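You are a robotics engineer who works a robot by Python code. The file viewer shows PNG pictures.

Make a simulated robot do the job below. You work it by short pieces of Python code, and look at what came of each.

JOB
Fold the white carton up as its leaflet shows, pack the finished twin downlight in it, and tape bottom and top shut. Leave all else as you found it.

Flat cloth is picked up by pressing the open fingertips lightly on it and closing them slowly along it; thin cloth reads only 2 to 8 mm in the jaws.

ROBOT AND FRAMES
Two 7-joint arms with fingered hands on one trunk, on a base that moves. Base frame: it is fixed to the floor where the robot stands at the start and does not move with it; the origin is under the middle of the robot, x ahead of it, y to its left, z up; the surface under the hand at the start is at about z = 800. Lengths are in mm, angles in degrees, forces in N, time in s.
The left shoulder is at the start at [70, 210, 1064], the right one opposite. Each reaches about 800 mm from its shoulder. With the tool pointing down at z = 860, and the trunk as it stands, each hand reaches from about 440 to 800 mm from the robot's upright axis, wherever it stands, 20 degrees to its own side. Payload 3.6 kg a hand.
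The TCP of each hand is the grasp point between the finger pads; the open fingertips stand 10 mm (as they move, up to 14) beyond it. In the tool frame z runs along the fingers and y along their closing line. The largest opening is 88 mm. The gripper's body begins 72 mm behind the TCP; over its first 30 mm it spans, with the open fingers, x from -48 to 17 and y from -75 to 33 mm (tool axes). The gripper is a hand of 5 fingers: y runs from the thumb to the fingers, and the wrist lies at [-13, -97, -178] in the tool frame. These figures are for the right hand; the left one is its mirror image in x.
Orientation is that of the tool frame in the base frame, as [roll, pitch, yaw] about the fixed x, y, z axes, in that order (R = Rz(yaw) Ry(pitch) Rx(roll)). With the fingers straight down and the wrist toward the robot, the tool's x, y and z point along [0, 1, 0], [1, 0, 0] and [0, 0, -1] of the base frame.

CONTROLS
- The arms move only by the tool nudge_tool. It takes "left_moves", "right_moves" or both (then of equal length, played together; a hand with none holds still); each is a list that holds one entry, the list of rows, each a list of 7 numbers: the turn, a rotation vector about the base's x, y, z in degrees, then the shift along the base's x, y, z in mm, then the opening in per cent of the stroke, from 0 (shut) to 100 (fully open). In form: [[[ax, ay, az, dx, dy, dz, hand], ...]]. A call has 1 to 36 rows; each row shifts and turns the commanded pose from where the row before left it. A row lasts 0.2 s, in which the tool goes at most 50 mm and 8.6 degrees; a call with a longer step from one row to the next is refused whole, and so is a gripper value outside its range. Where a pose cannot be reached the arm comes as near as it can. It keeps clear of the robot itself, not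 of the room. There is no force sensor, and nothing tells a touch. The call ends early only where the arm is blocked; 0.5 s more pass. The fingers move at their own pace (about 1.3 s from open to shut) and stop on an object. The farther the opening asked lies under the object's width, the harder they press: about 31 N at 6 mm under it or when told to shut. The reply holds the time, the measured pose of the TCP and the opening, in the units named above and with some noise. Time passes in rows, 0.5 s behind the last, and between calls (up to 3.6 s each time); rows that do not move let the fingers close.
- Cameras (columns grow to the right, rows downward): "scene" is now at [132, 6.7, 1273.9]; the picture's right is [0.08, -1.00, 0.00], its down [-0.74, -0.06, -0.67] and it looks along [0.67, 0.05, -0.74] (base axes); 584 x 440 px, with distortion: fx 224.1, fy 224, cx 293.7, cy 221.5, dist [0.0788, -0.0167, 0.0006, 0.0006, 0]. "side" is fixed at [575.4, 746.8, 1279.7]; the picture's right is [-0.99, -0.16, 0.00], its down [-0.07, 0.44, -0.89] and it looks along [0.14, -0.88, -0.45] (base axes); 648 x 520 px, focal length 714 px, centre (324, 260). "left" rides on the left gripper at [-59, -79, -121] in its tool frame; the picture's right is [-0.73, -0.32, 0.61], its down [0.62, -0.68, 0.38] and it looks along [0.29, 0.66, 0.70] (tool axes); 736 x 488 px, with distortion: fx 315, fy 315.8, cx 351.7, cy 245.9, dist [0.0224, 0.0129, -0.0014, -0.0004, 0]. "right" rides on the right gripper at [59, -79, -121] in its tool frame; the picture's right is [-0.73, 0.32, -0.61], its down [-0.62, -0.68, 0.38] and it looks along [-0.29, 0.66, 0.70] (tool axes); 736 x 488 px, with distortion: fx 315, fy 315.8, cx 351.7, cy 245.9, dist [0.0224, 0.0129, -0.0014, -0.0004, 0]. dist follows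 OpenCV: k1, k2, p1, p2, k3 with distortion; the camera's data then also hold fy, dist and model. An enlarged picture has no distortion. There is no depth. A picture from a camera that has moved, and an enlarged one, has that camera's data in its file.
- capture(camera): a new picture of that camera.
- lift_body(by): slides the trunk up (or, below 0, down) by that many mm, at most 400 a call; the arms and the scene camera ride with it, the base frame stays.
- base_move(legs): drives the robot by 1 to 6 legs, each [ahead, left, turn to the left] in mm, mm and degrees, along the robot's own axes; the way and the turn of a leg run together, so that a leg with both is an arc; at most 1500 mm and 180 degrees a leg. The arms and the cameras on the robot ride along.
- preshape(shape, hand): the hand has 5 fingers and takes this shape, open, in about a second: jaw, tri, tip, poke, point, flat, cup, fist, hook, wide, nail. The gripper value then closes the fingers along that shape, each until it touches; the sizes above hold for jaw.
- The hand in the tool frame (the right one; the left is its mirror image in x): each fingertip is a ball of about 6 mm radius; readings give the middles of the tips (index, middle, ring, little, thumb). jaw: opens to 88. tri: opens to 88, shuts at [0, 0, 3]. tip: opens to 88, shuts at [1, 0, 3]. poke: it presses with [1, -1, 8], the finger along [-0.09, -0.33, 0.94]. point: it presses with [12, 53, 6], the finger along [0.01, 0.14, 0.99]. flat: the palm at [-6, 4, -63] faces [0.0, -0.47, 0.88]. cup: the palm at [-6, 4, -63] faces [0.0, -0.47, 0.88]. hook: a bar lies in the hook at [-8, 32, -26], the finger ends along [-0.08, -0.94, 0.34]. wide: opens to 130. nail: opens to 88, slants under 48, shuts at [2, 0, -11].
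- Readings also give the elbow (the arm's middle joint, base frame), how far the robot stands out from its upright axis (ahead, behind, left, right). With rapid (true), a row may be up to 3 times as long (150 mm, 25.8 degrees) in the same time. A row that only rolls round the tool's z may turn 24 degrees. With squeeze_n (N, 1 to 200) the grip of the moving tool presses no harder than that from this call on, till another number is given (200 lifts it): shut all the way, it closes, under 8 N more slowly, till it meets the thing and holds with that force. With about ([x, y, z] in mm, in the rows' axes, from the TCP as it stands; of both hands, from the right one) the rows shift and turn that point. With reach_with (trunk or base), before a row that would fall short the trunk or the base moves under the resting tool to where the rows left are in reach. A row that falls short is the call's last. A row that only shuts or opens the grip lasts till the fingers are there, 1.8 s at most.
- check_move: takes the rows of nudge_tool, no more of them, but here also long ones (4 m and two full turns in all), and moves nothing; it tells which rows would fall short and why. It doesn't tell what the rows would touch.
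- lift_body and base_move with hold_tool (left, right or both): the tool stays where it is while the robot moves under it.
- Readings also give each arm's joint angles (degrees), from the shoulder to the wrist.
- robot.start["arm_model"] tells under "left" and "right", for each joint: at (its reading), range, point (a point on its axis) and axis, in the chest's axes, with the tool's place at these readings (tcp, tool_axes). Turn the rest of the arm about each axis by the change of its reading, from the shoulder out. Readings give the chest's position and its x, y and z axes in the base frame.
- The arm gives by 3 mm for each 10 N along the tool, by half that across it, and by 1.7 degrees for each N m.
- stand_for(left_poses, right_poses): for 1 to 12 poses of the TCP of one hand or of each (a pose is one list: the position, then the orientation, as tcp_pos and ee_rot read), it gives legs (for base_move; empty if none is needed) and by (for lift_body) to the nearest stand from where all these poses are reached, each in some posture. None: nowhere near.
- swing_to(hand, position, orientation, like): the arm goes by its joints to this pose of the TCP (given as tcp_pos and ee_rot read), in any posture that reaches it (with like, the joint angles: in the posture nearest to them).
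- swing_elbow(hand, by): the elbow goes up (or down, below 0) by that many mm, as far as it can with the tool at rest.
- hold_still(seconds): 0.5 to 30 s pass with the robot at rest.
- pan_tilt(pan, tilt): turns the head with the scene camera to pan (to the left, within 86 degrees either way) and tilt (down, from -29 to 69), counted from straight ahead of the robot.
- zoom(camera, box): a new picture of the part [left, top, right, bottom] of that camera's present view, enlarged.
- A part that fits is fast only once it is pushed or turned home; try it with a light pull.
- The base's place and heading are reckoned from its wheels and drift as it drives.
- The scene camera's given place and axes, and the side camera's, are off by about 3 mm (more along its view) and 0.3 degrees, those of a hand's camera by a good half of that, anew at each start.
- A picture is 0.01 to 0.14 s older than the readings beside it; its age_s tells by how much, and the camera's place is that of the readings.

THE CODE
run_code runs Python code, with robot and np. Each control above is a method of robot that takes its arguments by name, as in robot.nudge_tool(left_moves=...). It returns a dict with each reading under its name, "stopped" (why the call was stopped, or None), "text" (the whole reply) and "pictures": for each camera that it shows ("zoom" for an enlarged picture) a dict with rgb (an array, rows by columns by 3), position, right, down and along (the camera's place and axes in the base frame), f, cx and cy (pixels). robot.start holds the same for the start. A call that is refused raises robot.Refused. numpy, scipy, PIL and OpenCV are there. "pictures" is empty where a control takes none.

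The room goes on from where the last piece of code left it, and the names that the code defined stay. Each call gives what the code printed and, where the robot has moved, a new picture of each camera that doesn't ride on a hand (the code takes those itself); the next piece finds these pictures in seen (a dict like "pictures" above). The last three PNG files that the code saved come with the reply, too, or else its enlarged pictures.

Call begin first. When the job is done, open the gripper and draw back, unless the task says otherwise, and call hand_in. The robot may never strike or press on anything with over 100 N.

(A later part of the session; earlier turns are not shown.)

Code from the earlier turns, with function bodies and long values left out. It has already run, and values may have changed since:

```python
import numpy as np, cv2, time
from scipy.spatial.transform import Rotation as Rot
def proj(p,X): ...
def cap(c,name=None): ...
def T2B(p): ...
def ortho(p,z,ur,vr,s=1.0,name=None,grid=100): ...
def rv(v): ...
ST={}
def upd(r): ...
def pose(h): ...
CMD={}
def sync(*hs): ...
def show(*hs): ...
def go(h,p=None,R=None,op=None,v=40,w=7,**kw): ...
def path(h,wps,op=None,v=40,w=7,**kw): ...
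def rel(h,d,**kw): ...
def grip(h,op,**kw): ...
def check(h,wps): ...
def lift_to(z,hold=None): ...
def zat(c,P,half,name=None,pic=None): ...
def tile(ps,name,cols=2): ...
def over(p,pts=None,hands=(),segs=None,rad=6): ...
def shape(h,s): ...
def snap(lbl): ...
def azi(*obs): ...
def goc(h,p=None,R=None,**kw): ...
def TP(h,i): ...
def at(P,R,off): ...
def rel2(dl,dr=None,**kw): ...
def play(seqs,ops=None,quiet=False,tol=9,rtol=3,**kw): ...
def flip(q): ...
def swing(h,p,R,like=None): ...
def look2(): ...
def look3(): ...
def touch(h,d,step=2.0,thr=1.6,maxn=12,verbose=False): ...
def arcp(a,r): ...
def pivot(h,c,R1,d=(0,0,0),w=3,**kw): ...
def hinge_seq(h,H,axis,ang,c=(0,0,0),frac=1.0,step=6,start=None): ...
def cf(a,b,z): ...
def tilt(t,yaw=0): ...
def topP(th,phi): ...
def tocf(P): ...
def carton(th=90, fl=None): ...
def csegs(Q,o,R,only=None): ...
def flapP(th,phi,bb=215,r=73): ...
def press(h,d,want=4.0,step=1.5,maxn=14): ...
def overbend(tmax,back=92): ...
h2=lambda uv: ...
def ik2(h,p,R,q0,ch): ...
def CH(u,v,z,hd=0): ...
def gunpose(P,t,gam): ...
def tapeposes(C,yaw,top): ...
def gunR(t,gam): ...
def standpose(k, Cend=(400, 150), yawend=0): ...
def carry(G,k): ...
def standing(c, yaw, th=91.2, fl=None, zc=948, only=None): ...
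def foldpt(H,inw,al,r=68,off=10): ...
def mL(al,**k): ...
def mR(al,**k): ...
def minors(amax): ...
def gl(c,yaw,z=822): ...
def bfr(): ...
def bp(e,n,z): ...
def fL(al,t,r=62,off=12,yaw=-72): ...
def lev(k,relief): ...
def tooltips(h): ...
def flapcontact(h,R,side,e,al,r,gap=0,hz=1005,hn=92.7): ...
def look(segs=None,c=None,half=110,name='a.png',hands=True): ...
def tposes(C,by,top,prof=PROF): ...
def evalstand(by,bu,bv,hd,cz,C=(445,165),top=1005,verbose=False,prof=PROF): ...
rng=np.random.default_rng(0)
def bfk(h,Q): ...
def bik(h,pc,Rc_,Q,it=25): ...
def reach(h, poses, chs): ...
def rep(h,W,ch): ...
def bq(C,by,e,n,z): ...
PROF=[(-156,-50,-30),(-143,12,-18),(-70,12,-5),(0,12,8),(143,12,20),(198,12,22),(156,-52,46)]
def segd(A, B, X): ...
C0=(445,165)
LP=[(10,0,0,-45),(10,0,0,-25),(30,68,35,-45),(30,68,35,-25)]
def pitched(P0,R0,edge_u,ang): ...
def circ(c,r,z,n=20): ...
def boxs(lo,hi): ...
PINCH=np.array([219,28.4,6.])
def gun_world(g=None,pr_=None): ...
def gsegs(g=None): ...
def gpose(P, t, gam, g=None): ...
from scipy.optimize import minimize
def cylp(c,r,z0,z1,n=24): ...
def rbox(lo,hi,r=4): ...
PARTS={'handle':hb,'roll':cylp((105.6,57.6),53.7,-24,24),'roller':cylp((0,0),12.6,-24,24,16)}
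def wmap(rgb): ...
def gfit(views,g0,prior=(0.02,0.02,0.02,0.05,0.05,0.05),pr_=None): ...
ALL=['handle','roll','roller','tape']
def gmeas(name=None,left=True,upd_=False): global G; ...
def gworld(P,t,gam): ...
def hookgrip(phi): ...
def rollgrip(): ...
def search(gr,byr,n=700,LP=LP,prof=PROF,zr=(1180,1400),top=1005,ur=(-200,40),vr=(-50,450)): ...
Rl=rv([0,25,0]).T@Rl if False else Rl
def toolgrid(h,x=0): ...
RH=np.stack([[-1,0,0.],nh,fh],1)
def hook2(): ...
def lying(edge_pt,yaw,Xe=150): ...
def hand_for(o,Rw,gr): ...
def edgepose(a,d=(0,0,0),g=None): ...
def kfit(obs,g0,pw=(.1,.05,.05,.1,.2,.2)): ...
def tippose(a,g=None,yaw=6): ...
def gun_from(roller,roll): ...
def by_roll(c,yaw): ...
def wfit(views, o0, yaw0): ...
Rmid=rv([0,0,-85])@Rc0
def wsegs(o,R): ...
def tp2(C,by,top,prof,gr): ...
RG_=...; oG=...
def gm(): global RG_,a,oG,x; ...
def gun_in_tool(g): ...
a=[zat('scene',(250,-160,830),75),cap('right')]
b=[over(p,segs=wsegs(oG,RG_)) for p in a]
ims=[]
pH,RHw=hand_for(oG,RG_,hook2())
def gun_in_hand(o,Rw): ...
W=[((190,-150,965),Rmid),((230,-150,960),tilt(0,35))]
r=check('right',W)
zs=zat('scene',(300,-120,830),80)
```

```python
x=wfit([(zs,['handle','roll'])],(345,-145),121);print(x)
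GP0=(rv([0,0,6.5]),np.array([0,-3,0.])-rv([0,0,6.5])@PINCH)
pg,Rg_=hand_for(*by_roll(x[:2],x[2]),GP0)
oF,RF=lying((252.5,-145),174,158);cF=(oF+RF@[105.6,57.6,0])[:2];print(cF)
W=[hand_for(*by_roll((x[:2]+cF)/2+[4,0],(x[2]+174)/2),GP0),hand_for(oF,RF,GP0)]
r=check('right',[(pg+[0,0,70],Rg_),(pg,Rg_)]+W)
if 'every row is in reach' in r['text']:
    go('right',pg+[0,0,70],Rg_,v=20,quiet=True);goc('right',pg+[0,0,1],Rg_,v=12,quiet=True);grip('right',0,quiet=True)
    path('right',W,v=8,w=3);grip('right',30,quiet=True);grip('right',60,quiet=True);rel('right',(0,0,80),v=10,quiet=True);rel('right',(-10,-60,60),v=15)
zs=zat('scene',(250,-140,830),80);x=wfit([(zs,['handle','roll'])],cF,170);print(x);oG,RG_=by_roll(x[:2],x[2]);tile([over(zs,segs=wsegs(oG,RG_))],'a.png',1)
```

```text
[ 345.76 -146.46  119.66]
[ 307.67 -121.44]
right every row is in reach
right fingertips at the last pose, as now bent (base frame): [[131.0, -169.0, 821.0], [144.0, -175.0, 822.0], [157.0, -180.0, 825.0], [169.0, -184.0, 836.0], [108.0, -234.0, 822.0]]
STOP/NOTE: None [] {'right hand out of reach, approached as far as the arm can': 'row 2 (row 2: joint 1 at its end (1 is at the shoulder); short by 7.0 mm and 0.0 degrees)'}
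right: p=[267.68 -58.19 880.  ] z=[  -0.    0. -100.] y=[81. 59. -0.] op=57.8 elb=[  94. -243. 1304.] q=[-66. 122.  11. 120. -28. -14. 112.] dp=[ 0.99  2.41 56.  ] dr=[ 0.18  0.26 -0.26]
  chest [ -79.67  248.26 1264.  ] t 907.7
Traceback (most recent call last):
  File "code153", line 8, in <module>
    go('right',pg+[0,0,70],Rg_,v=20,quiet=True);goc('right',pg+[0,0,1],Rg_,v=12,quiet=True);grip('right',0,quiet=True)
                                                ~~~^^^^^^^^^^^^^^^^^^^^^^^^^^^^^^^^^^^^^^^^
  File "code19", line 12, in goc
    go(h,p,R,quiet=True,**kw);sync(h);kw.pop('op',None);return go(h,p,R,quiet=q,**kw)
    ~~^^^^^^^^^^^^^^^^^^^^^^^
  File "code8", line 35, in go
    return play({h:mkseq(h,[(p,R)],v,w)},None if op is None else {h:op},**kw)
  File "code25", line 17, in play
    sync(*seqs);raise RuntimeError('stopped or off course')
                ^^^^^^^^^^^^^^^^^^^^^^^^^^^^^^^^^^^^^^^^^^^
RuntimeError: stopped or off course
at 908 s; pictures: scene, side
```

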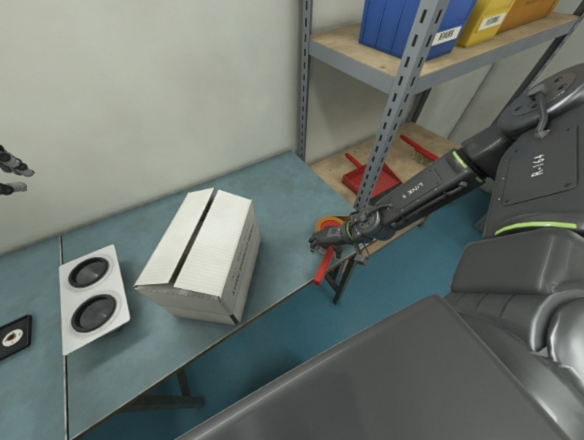

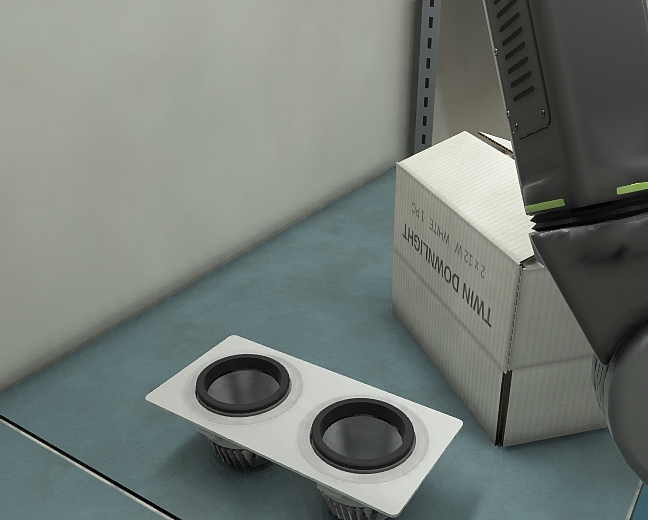

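```python
r=upd(robot.swing_elbow(hand='right',by=-140));show('right');sync('right')
r=check('right',[(pg,Rg_)]+W)
```

```text
right: p=[267.98 -58.38 880.  ] z=[  -0.    0. -100.] y=[81. 59. -0.] op=57.8 elb=[  94. -243. 1304.] q=[-66. 122.  11. 120. -28. -14. 112.] dp=[ 0.31 -0.19  0.  ] dr=[-0.08 -0.06 -0.  ]
  chest [ -79.63  248.17 1264.  ] t 908.1
right right hand would fall short: row 1, 2, 3 (row 1: joint 1 at its end (1 is at the shoulder); short by 52.0 mm and 0.0 degrees; another posture of the arm reaches the last pose; with reach_with the robot looks for a place from which the rows are in reach)
right fingertips at the last pose, as now bent (base frame): [[129.0, -171.0, 818.0], [142.0, -176.0, 819.0], [155.0, -181.0, 822.0], [167.0, -185.0, 833.0], [106.0, -236.0, 819.0]]
at 908 s; pictures: scene, side
```

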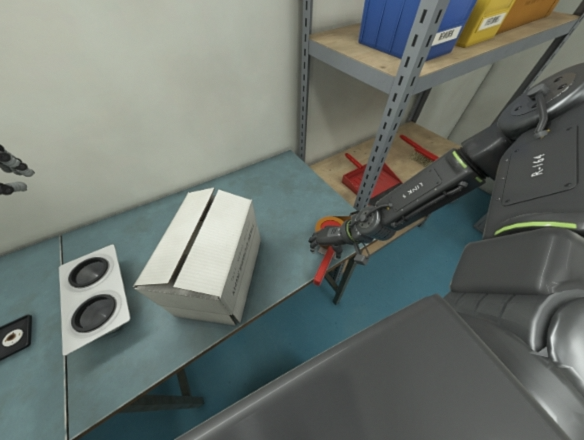

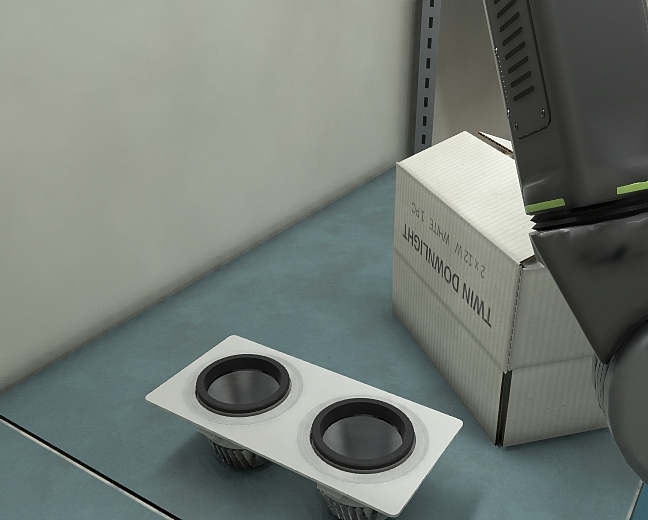

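```python
r=check('right',[((230,-140,960),None),((190,-200,1000),None)])
if 'every row is in reach' in r['text']:
    path('right',[((230,-140,960),None),((190,-200,1000),None)],v=15)
    swing('right',(195,-190,990),tilt(0,36),like=(70,85,-110,118,-40,20,100))
    r=check('right',[(pg+[0,0,70],Rg_),(pg,Rg_)]+W)
```

```text
right every row is in reach
right fingertips at the last pose, as now bent (base frame): [[124.0, -250.0, 995.0], [127.0, -264.0, 996.0], [131.0, -277.0, 999.0], [135.0, -290.0, 1010.0], [58.0, -269.0, 996.0]]
right: p=[ 192.5  -201.71  998.3 ] z=[  -0.    0. -100.] y=[81. 59.  0.] op=57.8 elb=[ -90. -246. 1378.] q=[ 15. 117. -56. 120. -24.  23.  96.] dp=[ 2.5  -1.71 -1.7 ] dr=[-0.02 -0.14 -0.  ]
  chest [ -81.15  247.16 1264.3 ] t 911.6
right: p=[ 195.23 -189.97  990.3 ] z=[  -0.    0. -100.] y=[81. 59. -0.] op=57.8 elb=[-138. -255. 1302.] q=[ 61. 109. -87. 121. -64.  35. 129.] dp=[0. 0. 0.] dr=[0. 0. 0.]
  chest [ -80.02  248.32 1263.1 ] t 913.3
right every row is in reach
right fingertips at the last pose, as now bent (base frame): [[128.0, -169.0, 819.0], [141.0, -175.0, 820.0], [154.0, -179.0, 823.0], [166.0, -184.0, 834.0], [105.0, -234.0, 820.0]]
at 913 s; pictures: scene, side
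```

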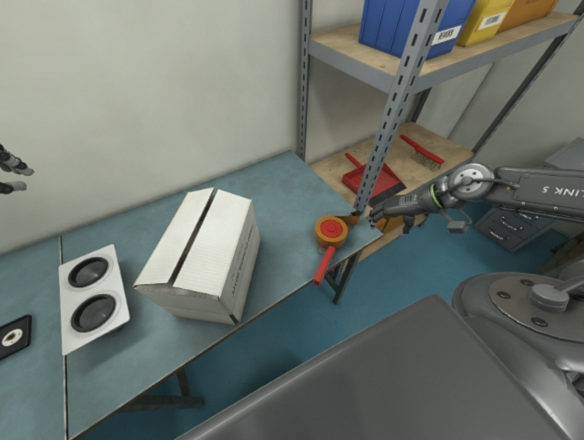

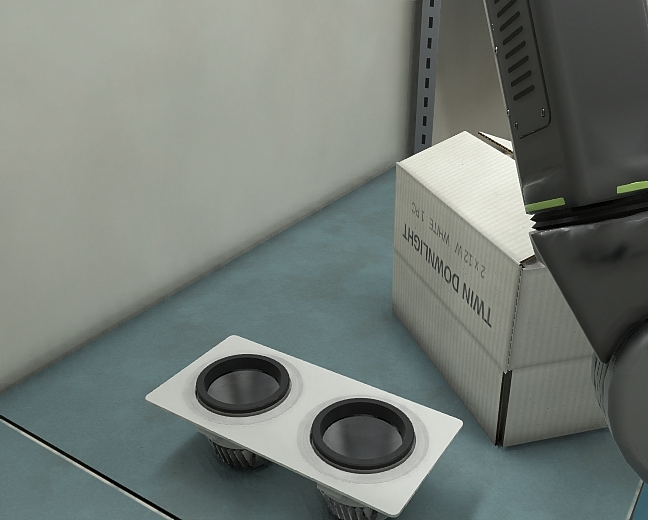

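```python
lift_to(1330,hold='right')
go('right',pg+[0,0,70],Rg_,v=20,quiet=True);goc('right',pg+[0,0,1],Rg_,v=12,quiet=True);grip('right',0,quiet=True)
path('right',W,v=8,w=3);grip('right',30,quiet=True);grip('right',60,quiet=True);rel('right',(0,0,80),v=10,quiet=True);rel('right',(-10,-70,40),v=15)
zs=zat('scene',(250,-140,830),80);x=wfit([(zs,['handle','roll'])],cF,170);print(x);oG,RG_=by_roll(x[:2],x[2]);tile([over(zs,segs=wsegs(oG,RG_))],'a.png',1)
```

```text
right: p=[ 194.03 -137.77  823.7 ] z=[   1.    1. -100.] y=[ -0. 100.   1.] op=5.8 elb=[ -34. -231. 1175.] q=[  6.  62. -40.  82. -75.  61.  72.] dp=[ 2.22 -2.15  0.7 ] dr=[ 0.5 -0.5 -0.3]
  chest [ -79.19  248.91 1332.9 ] t 926.7
right: p=[ 184.34 -206.48  944.4 ] z=[   1.    1. -100.] y=[ -1. 100.   1.] op=53.6 elb=[ -52. -270. 1275.] q=[  1.  83. -33.  91. -58.  66.  68.] dp=[ 2.53 -0.86  1.4 ] dr=[ 0.5 -0.5 -0.2]
  chest [ -79.67  247.05 1331.5 ] t 933.3
[ 311.11 -133.71  169.29]
at 933 s; pictures: scene, side, a.png
```

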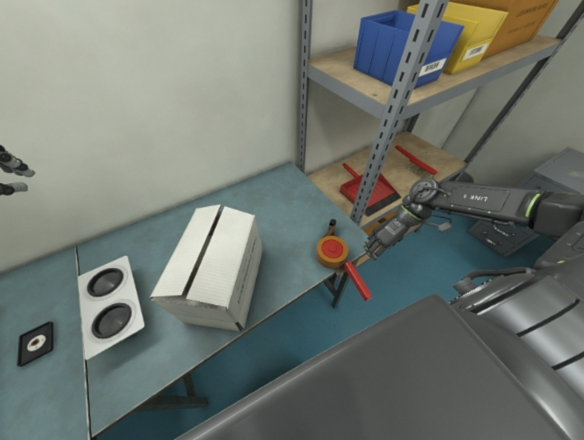

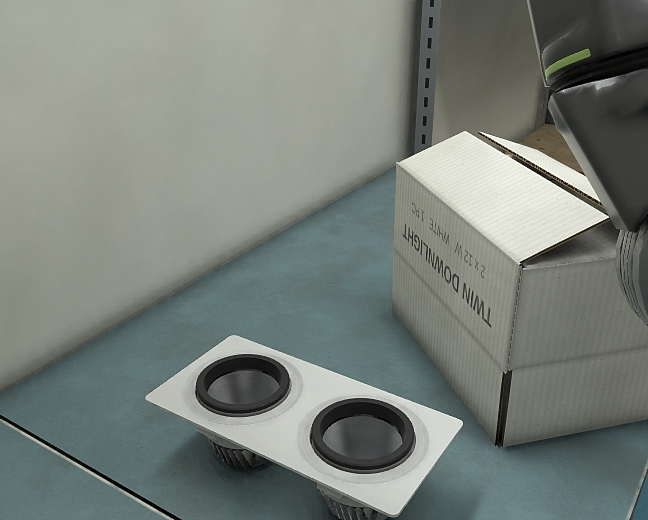

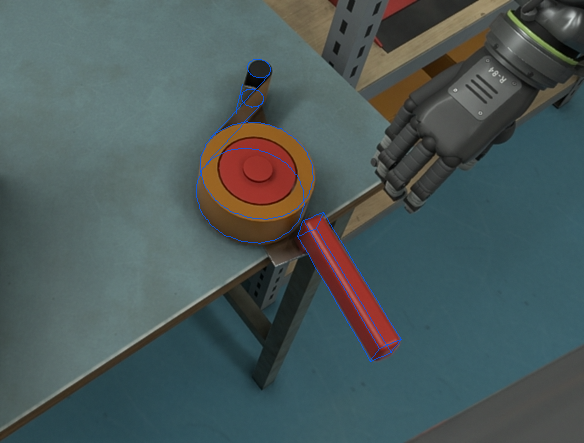

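```python
pH,RHw=hand_for(oG,RG_,hook2())
W=[(CMD['right'][0],rv([0,0,-85])@CMD['right'][1]),(pH-RHw[:,2]*110+[0,0,60],RHw),(pH-RHw[:,2]*100,RHw),(pH-RHw[:,2]*14,RHw)]
r=check('right',W)
if 'every row is in reach' in r['text']:
    path('right',W[:2],v=20,w=6,op=100,quiet=True);goc('right',*W[2],v=10,quiet=True);goc('right',*W[3],v=7)
gm();tile([over(p,segs=wsegs(oG,RG_)) for p in a],'a.png',2)
```

```text
right every row is in reach
right fingertips at the last pose, as now bent (base frame): [[142.0, -201.0, 784.0], [129.0, -193.0, 784.0], [118.0, -187.0, 785.0], [101.0, -188.0, 788.0], [155.0, -173.0, 842.0]]
right: p=[ 208.74 -109.78  812.7 ] z=[ 17.  87. -47.] y=[ -9. -46. -88.] op=82.5 elb=[ -21. -249. 1202.] q=[ 18.  68. -67.  86. 100. -38.  89.] dp=[ 1.44  0.23 -0.07] dr=[-0.24 -0.06 -0.09]
  chest [ -79.52  247.45 1331.5 ] t 946.9
[ 307.82 -131.62  169.85]
  handle in tool: [[27.4, 3.0, -35.8], [-18.6, 3.2, -36.3], [-82.6, 3.4, -36.9]]
at 947 s; pictures: scene, side, a.png
```

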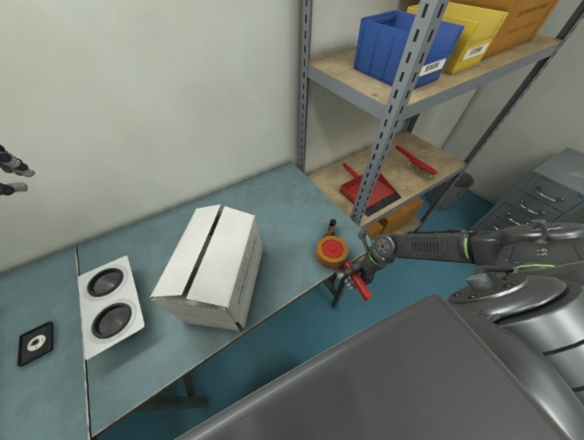

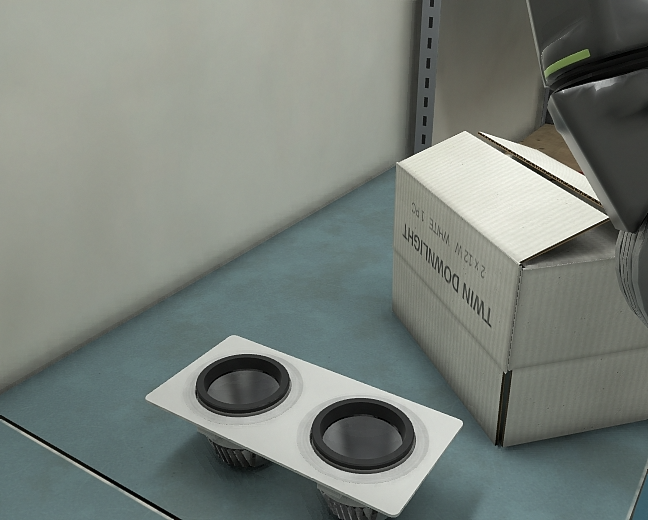

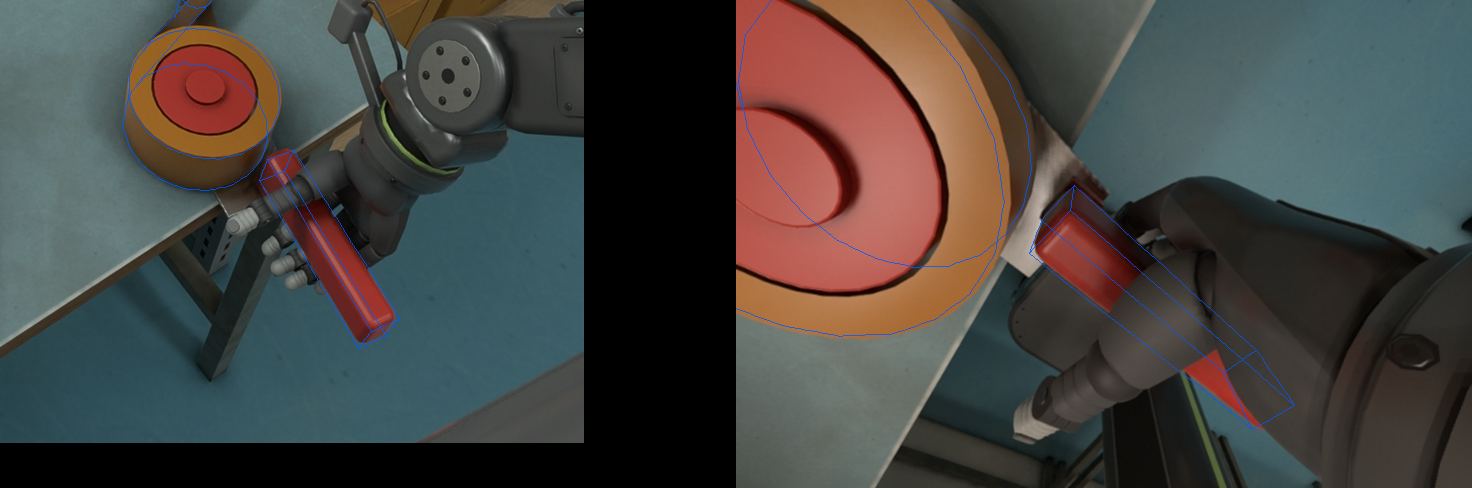

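```python
HC=np.array([-14,1,-52.]);HP=np.array([231,28.4,2.])
pH,RHw=hand_for(oG,RG_,hook2())
goc('right',pH,RHw,v=3,quiet=True);gm();b=[over(p,segs=wsegs(oG,RG_)) for p in a]
shape('right','fist');print(ST['right_fingertips'],ST['right_opening']);show('right')
a=[zat('scene',(200,-130,830),60),cap('right')]
tile(b+[over(p,segs=wsegs(oG,RG_)) for p in a],'a.png',2)
```

```text
[ 307.9  -132.95  168.28]
  handle in tool: [[35.9, -1.1, -51.6], [-10.1, -1.8, -50.5], [-74.1, -2.9, -49.0]]
[[4.8, -5.9, -35.6], [-7.8, 1.3, -25.0], [-22.5, 0.7, -25.1], [-36.6, 0.3, -30.2], [32.6, 0.2, -13.4]] 0.0
right: p=[205.54 -98.5  806.  ] z=[ 19.  84. -50.] y=[ -4. -51. -86.] op=0.0 elb=[ -23. -249. 1199.] q=[ 17.  68. -69.  89.  92. -32.  96.] dp=[ 4.35 -3.42  2.5 ] dr=[-2.97 -3.32 -0.62]
  chest [ -83.18  250.96 1332.6 ] t 951.1
at 952 s; pictures: scene, side, a.png
```

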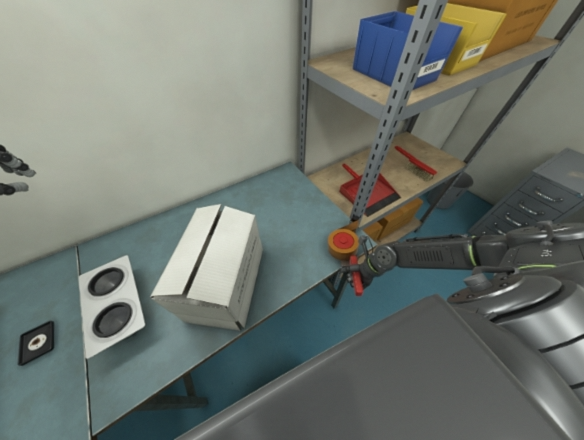

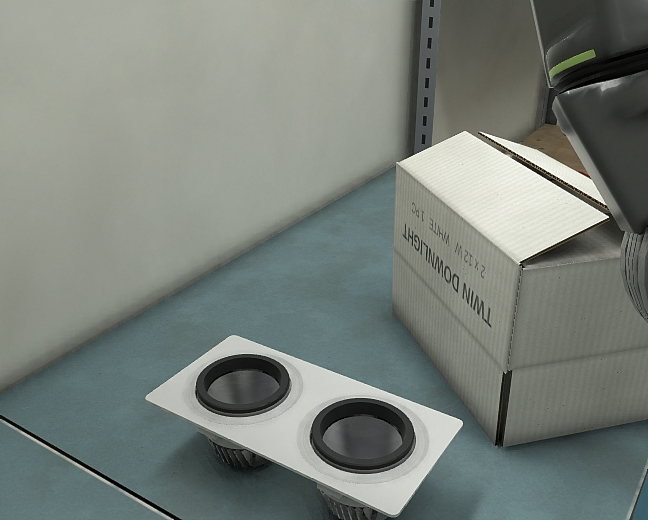

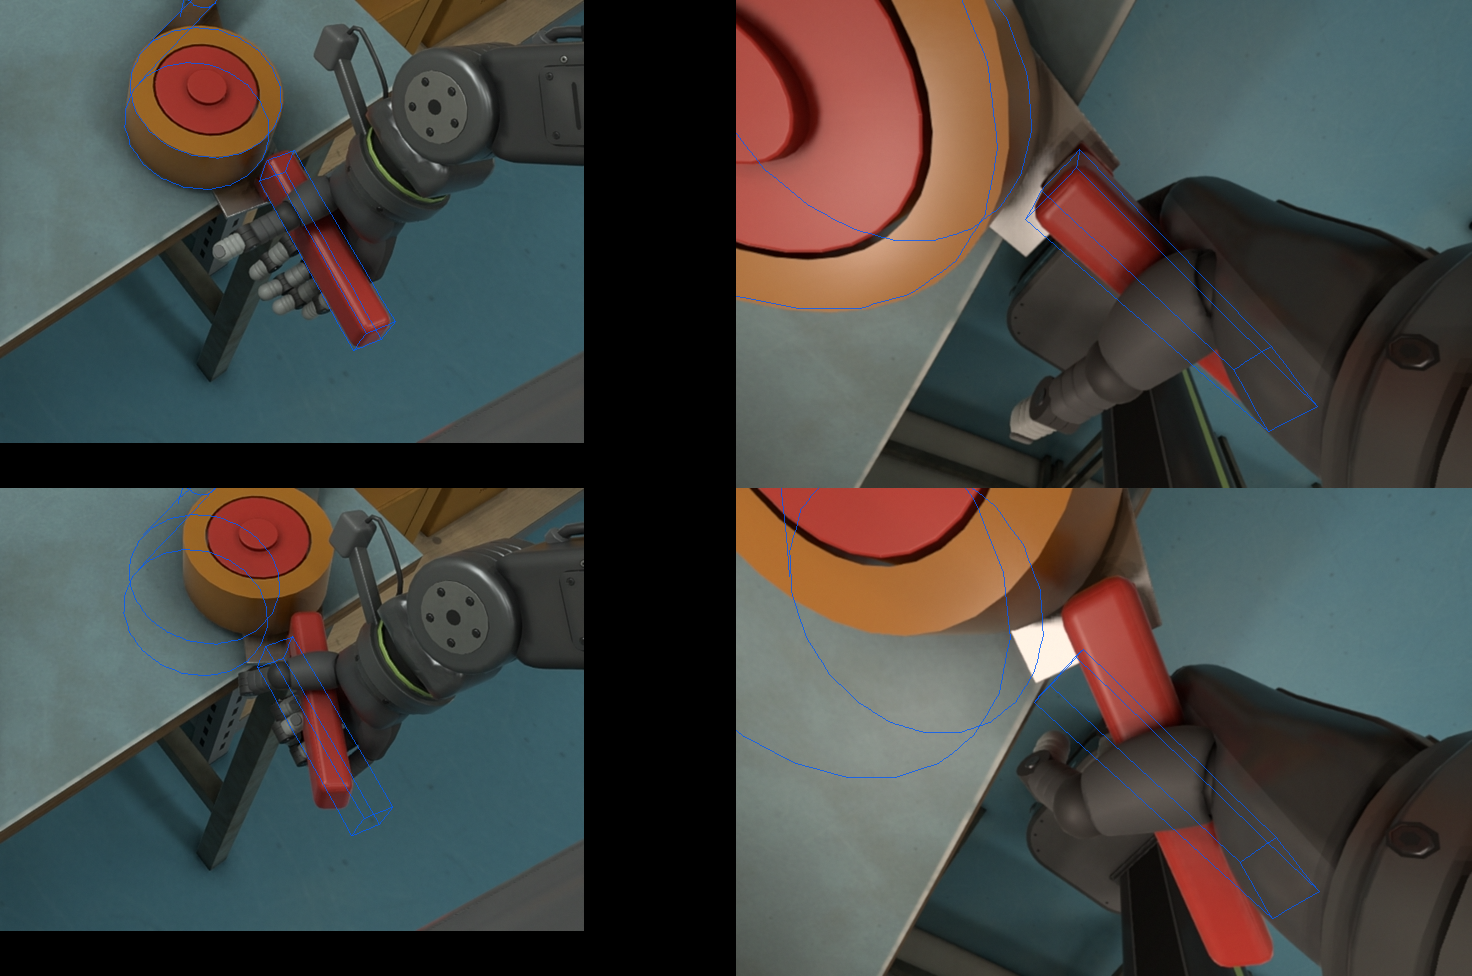

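```python
for k in range(3):
    rel('right',(0,0,12),v=4,tol=12,rtol=7)
    if np.degrees(Rot.from_matrix(pose('right')[1]@CMD['right'][1].T).magnitude())<1.3: break
print(ST['right_fingertips'])
a=[zat('scene',(270,-150,840),85),cap('right')];tile(a,'a.png',2)
```

```text
right: p=[206.06 -99.91 821.2 ] z=[ 22.  84. -49.] y=[ -1. -50. -86.] op=0.0 elb=[ -26. -253. 1213.] q=[ 19.  71. -72.  93.  93. -28.  97.] dp=[ 4.87 -4.83  5.7 ] dr=[-2.8  -5.47 -1.44]
  chest [ -82.56  248.6  1331.1 ] t 953.1
right: p=[204.3 -97.2 829.6] z=[ 19.  84. -50.] y=[ -2. -51. -86.] op=0.0 elb=[ -27. -254. 1217.] q=[ 20.  72. -72.  95.  92. -31.  99.] dp=[ 3.1  -2.12  2.1 ] dr=[-3.01 -4.13 -0.24]
  chest [ -82.08  249.48 1330.1 ] t 954.4
right: p=[203.38 -97.61 841.2 ] z=[ 19.  85. -49.] y=[ -3. -50. -87.] op=0.0 elb=[ -28. -257. 1230.] q=[ 20.  74. -71.  97.  92. -32.  99.] dp=[ 2.19 -2.53  1.7 ] dr=[-2.36 -3.33 -0.3 ]
  chest [ -81.3   249.94 1330.5 ] t 955.7
[[4.0, -8.1, -43.5], [-8.2, -9.9, -40.7], [-22.4, 5.2, -38.6], [-36.7, 1.7, -44.4], [27.4, -1.8, -12.0]]
at 956 s; pictures: scene, side, a.png
```

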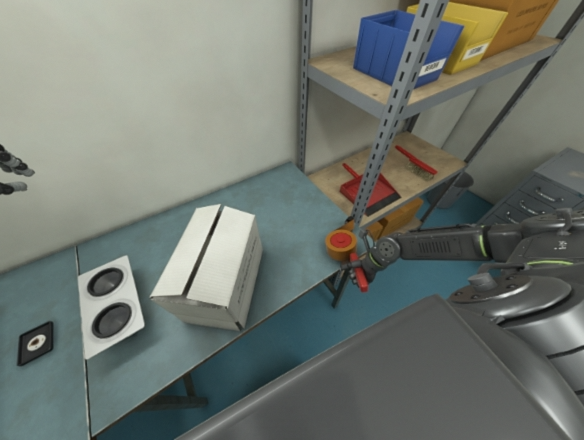

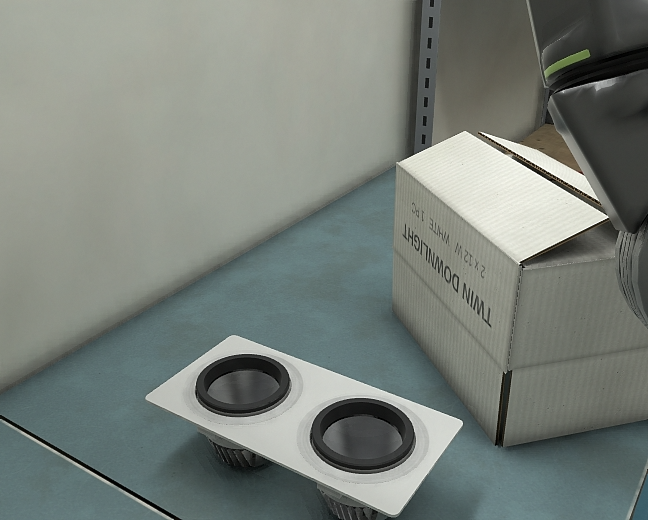

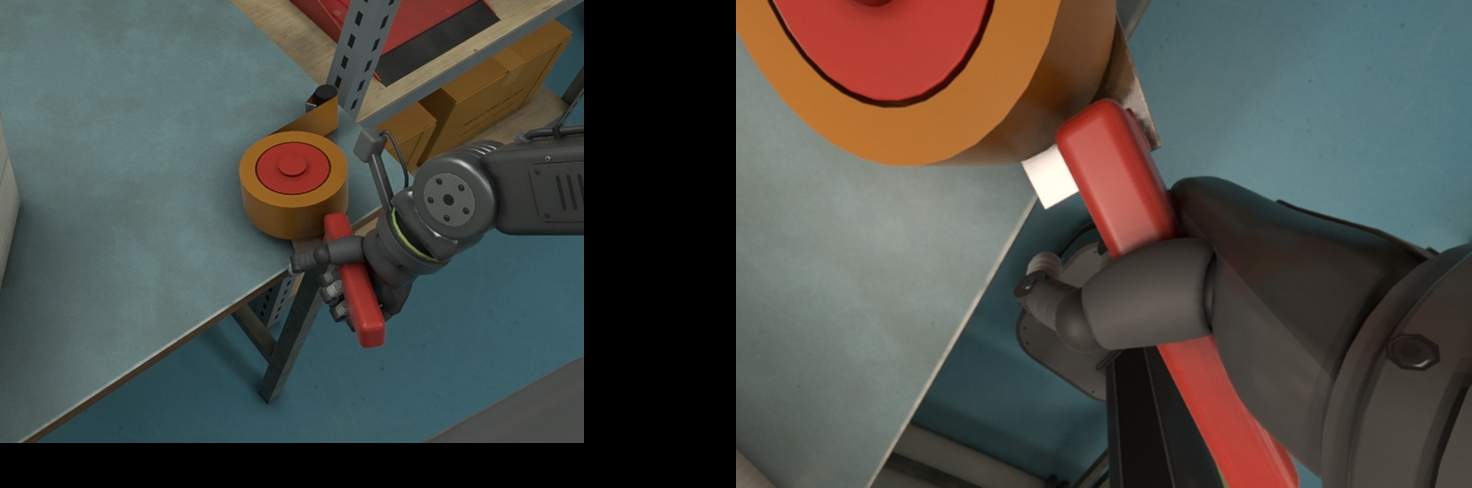

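```python
for k in range(6):
    rel('right',(0,4,12),v=4,tol=12,rtol=7,quiet=True)
    dr=Rot.from_matrix(pose('right')[1]@CMD['right'][1].T).as_rotvec(degrees=True);print(pose('right')[0],dr,np.array(ST['right_fingertips']).round().tolist())
    if np.linalg.norm(dr)<1.3: break
a=[zat('scene',(270,-150,860),85),cap('right')];tile(a,'a.png',2)
```

```text
[203.15 -93.43 851.7 ] [-1.6  -1.95 -0.27] [[4.0, -8.0, -44.0], [-8.0, -11.0, -41.0], [-23.0, 4.0, -37.0], [-36.0, -1.0, -45.0], [27.0, -2.0, -12.0]]
[201.6  -86.57 862.6 ] [-0.48 -0.83 -0.35] [[4.0, -8.0, -44.0], [-8.0, -11.0, -42.0], [-22.0, 4.0, -38.0], [-36.0, -1.0, -46.0], [29.0, -3.0, -11.0]]
at 960 s; pictures: scene, side, a.png
```

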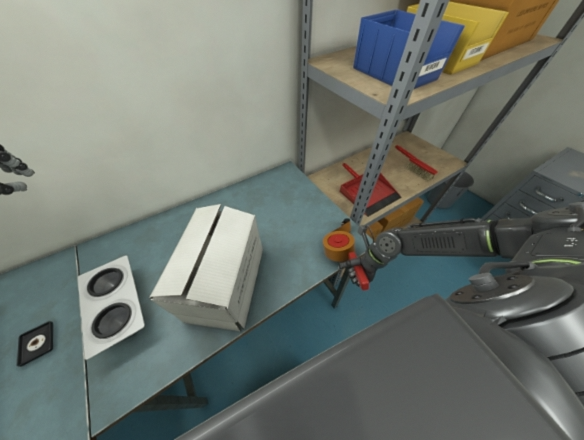

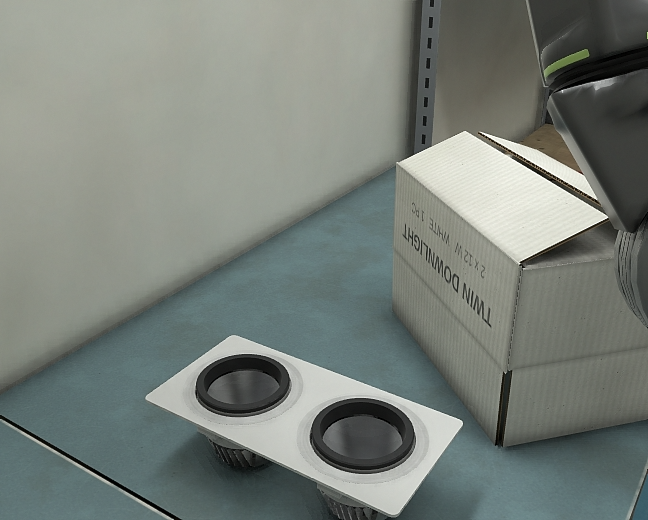

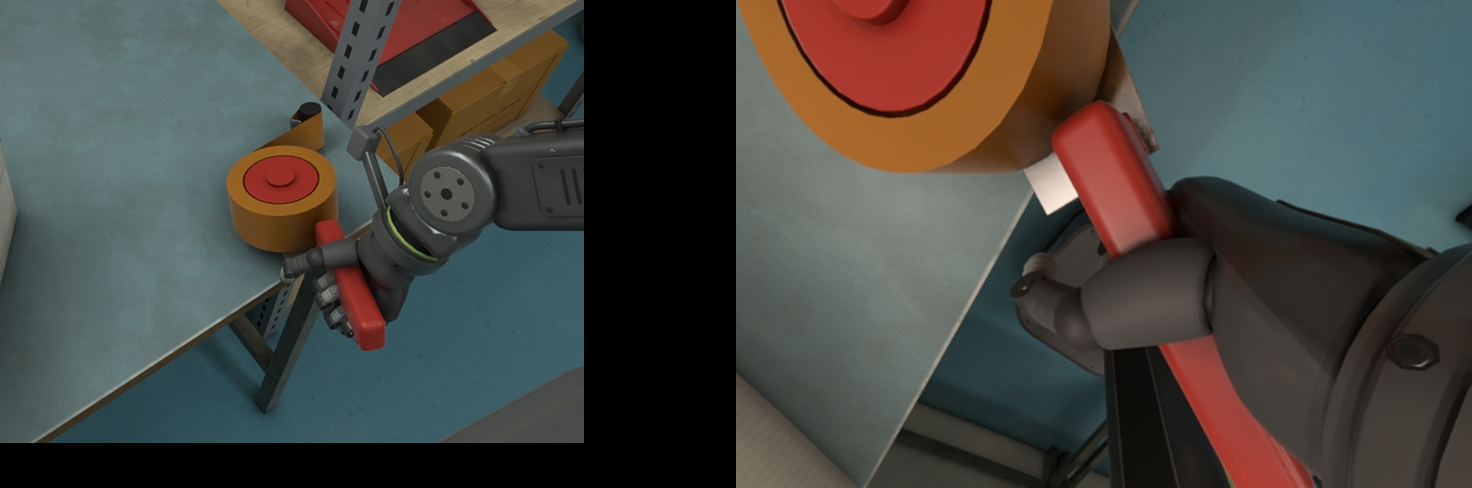

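```python
rel('right',(0,8,20),v=4,quiet=True);b=cap('right')
rel('right',(10,25,40),v=6);print(np.array(ST['right_fingertips']).round().tolist())
a=[zat('scene',(280,-120,900),90),cap('right')];tile(a+[b],'a.png',2)
```

```text
right: p=[212.48 -51.75 923.1 ] z=[ 15.  88. -46.] y=[ -9. -45. -89.] op=0.0 elb=[ -34. -268. 1265.] q=[ 25.  80. -68. 114.  89. -42. 115.] dp=[ 1.29  2.33 -0.4 ] dr=[0.77 0.47 0.05]
  chest [ -80.12  248.28 1331.4 ] t 963.8
[[4.0, -8.0, -44.0], [-7.0, -11.0, -43.0], [-22.0, 3.0, -40.0], [-35.0, -1.0, -48.0], [29.0, -4.0, -11.0]]
at 964 s; pictures: scene, side, a.png
```

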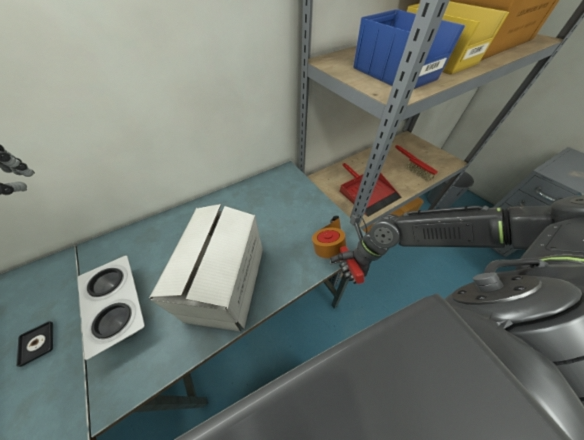

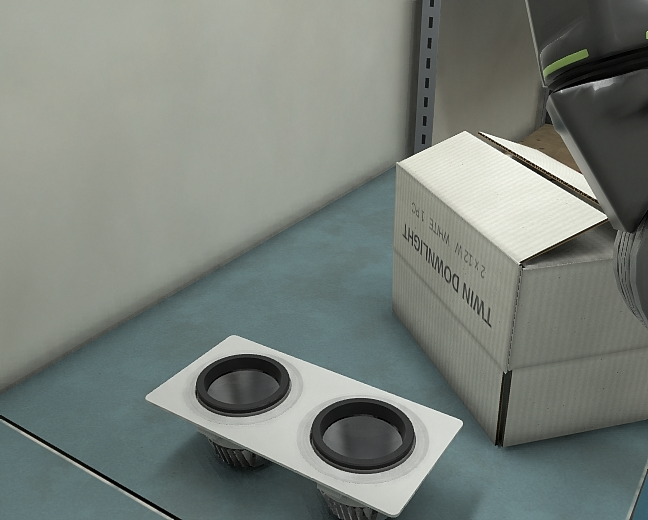

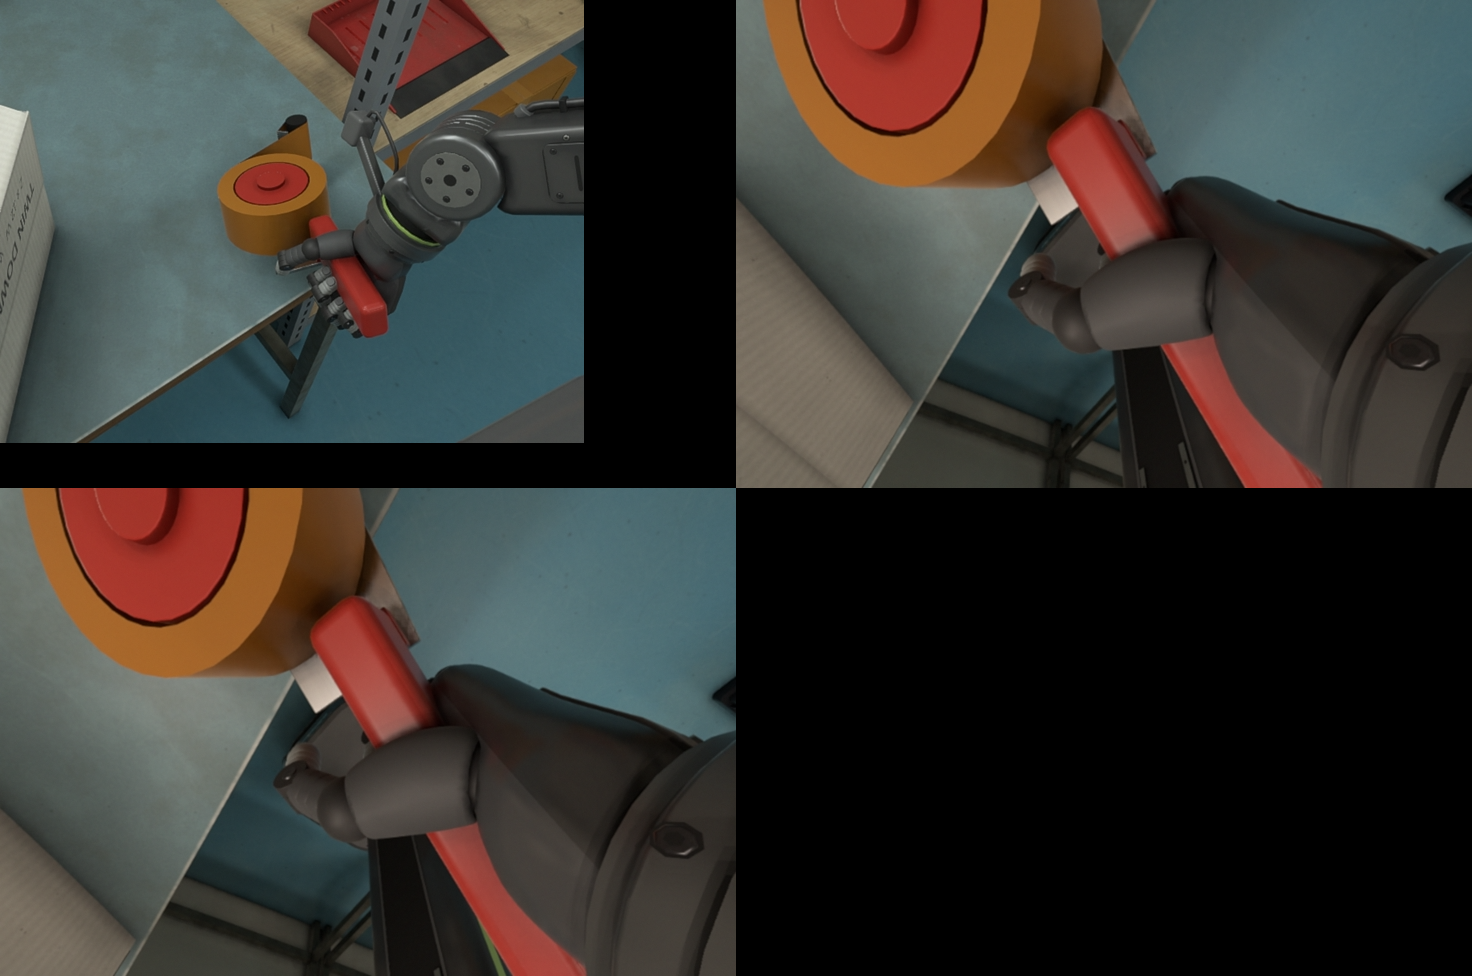

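```python
def gfit(views,g0,prior=(0.02,0.02,0.02,0.05,0.05,0.05),pr_=None):
    views=[v if len(v)==3 else (v[0],v[1],pr_ or pose('right')) for v in views]
    Wm=[wmap(p['rgb']) for p,_,_ in views];g0=np.array(g0,float);S=[]
    for p,_,ps_ in views:
        o,R=gun_world(g0,ps_);S.append(((T2B(o+R@[120,20,0])-p['position'])@p['along']/p['f'])**2)
    def cost(g):
        c=0
        for (p,parts,ps_),w,s in zip(views,Wm,S):
            o,R=gun_world(g,ps_);m=np.zeros(w.shape,'u1')
            for k in parts:
                uv=np.clip(proj(p,T2B(PARTS[k]@R.T+o)),-1500,2500);cv2.fillConvexPoly(m,cv2.convexHull(np.round(uv*16).astype('i4')),255,cv2.LINE_8,4)
            c-=float(w[m>0].sum())*s/50
        return c+np.sum(np.array(prior)*(g-g0)**2)
    g=g0
    for sc in (2.0,0.8):
        g=minimize(cost,g,method='Nelder-Mead',options={'initial_simplex':np.vstack([g,g+np.eye(6)*sc]),'maxfev':400,'xatol':0.03,'fatol':0.01}).x
    return g
GB=[RH,np.array([231,28.4,2.])]
G=kfit([(a[0],(0,0,-26),(293,121)),(a[0],(105.6,57.6,-32),(271,182)),(a[0],(294,28.4,2),(373,322)),(a[1],(168,28.4,-12),(339,128)),(a[1],(105.6,57.6,-32),(137,2))],[0,15,-15,-5,-8,-55],pw=(.05,)*6);print(G)
b=[over(p,segs=gsegs()) for p in a]
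G=gfit([(a[0],ALL),(a[1],['handle','roll'])],G,prior=[.01]*6);print(G)
o,Rw=gun_world();print(o,Rw)
tile(b+[over(p,segs=gsegs()) for p in a],'a.png',2)
```

```text
rms 1.0151758026646573
[ 13.08  26.34  10.85  -5.37  -5.5  -56.12]
[  5.32  25.03  11.82  -5.78  -8.72 -56.22]
[ 381.93 -206.7   864.58] [[-0.83  0.35 -0.44]
 [ 0.36  0.93  0.04]
 [ 0.42 -0.12 -0.9 ]]
at 964 s; pictures: a.png
```

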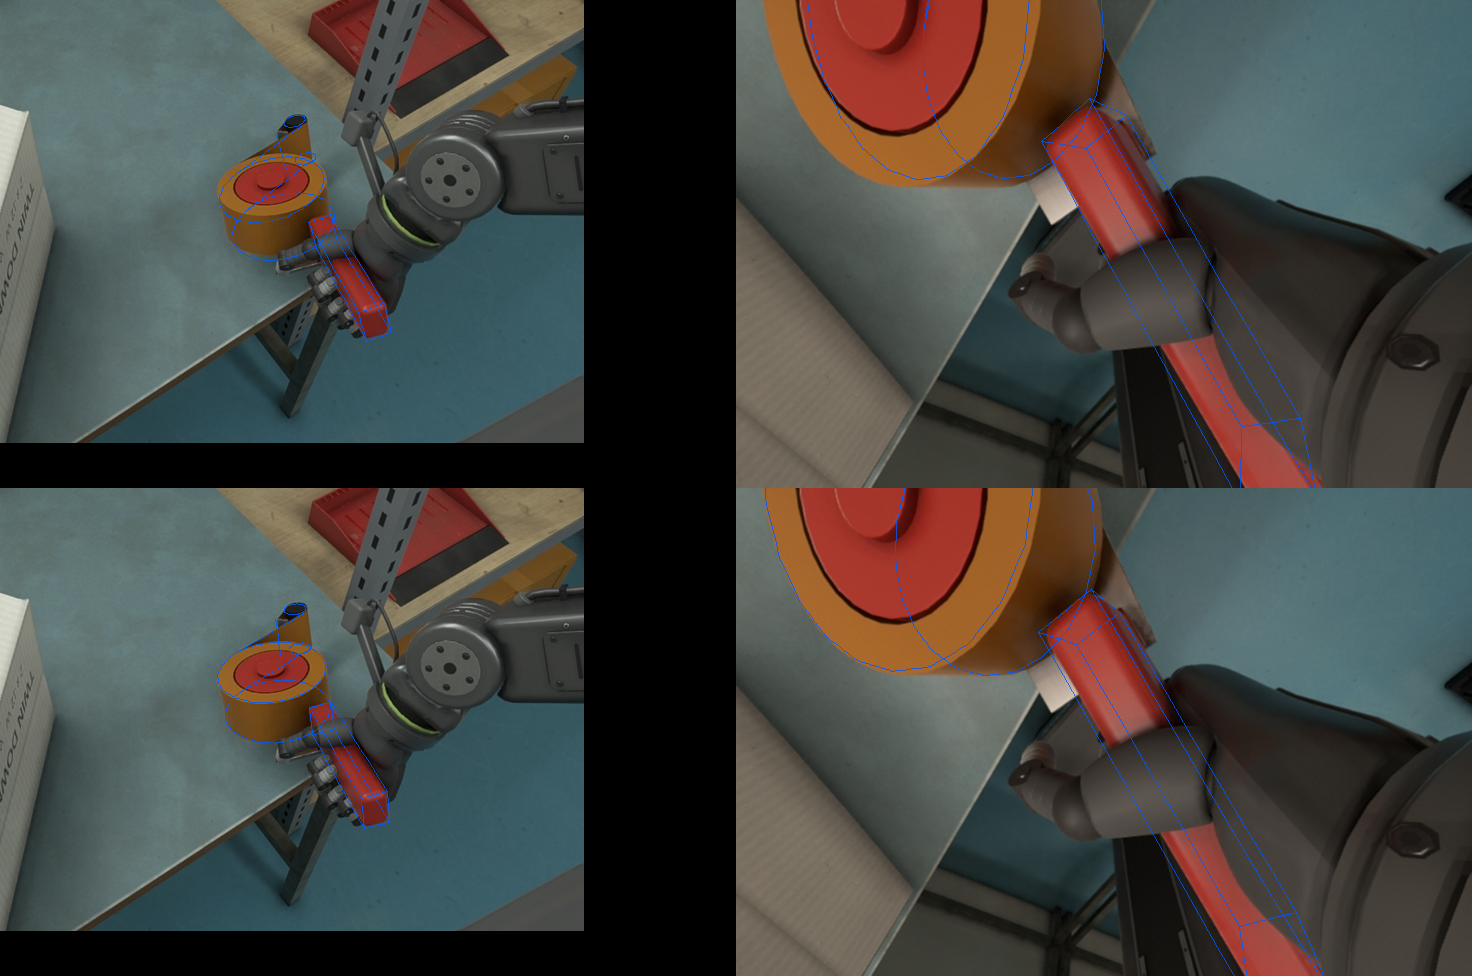

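```python
gr=gun_in_tool(G);print((np.array([-13,-97,-178])-gr[1])@gr[0])
def search2(gr,byr,n=1000,prof=PROF,zr=(1250,1400),top=1005,ur=(-220,40),vr=(50,400)):
    Rg,tg=gr;X=np.c_[rng.uniform(*byr,n),rng.uniform(*ur,n),rng.uniform(*vr,n),np.zeros(n),rng.uniform(*zr,n)]
    PP=[];CC=[];PL=[];CL=[];GP=[]
    for x in X:
        t=rv([0,0,x[0]-90])@[-1,0,0.];GW=[gworld(np.array([*C0,top+z])+t*s,t,g) for s,z,g in prof];W=[(P-Rw@Rg.T@tg,Rw@Rg.T) for P,Rw in GW]
        ch=CH(x[1],x[2],x[4],x[3]);PP+=W;CC+=[ch]*len(W)
        PL+=[(bq(C0,x[0],e,n_,top+9),tilt(t_,x[0]-90+y)) for e,n_,t_,y in LP];CL+=[ch]*len(LP)
        GP.append([P+Rw@np.array(o,float) for P,Rw in GW[3:] for o in ((294,28,16),(230,28,50),(105,57,28))])
    M,Q,P=reach('right',PP,CC);M=M.reshape(n,-1)
    ML,QL,PLp=reach('left',PL,CL);ML=ML.reshape(n,-1);PLp=PLp.reshape(n,len(LP),7,3)+X[:,None,None,[1,2,4]]
    GP=np.array(GP);D=np.stack([segd(PLp[:,k,3],PLp[:,k,5],GP) for k in (2,3)],1)
    s1=np.minimum(M[:,:3].min(1),ML[:,:2].max(1)+8);s2=np.minimum(M[:,2:].min(1),np.minimum(ML[:,2:]+8,(D-80)/2).max(1))
    for nm,sc in (('all',np.minimum(s1,s2)),('ph1',s1),('ph2',s2)):
        print(nm);print(np.c_[X[:,[0,1,2,4]],M,ML,D][np.argsort(-sc)[:6]].round().astype(int))
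search2(gr,(30,90),n=1200)
```

```text
[ 278.34  -55.39 -113.76]
all
[[  64   12  182 1390   27   39   29   10    4    2   10   30   29   42   44  183  132]
 [  79   28  111 1365    2   21   30   13    0    2   15   28   24   38   28  183  132]
 [  54  -41  266 1374   17   46   34   13    2    0   12   10   12   19   25  170  132]
 [  49  -22  287 1376   34   54   28    8    1   -1   10    7    9   15   22  163  132]
 [  54  -22  259 1360   33   50   29    8   -1    1   10   14   15   24   29  182  132]
 [  46   34  270 1389   56   40   14    0   -3   -3    3   14   15   22   28  177  132]]
ph1
[[  52  -39  190 1308   34   42   32    6  -24  -17   -8   25   27   33   40  162  132]
 [  57  -30  207 1310   31   41   32   12  -22  -12    1   24   25   35   40  183  132]
 [  57  -23  220 1252   36   44   30    9  -32  -21   -2   23   24   38   39  183  132]
 [  61  -11  178 1269   30   38   31   11  -32  -50   -3   31   31   46   34  183  132]
 [  60  -18  206 1291   32   41   30    9  -27  -17    3   26   26   40   39  183  132]
 [  50  -32  209 1348   37   45   30    7  -16  -11   -4   21   23   28   35  151  132]]
ph2
[[  75 -187  175 1381  -50  -50   11   28   19   12   23    5    9   -1   23  121  132]
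 [  63 -201  262 1328  -50  -50   26   38   16   10   23  -50  -14  -50    5   84  102]
 [  72 -204  199 1324  -50  -50   12   30   17    9   21   -2    5   -9   21  111  132]
 [  70 -186  149 1399  -50  -50    9   23   18   13   12    5   12  -50   20   69  115]
 [  71 -107  145 1398  -50  -50   24   28   12    9   12   23   25   31   36  170  132]
 [  74 -185  204 1383  -50  -50   16   33   16    9   27   -1    4   -9   19  115  132]]
at 964 s; pictures: none, as the robot has not moved
```

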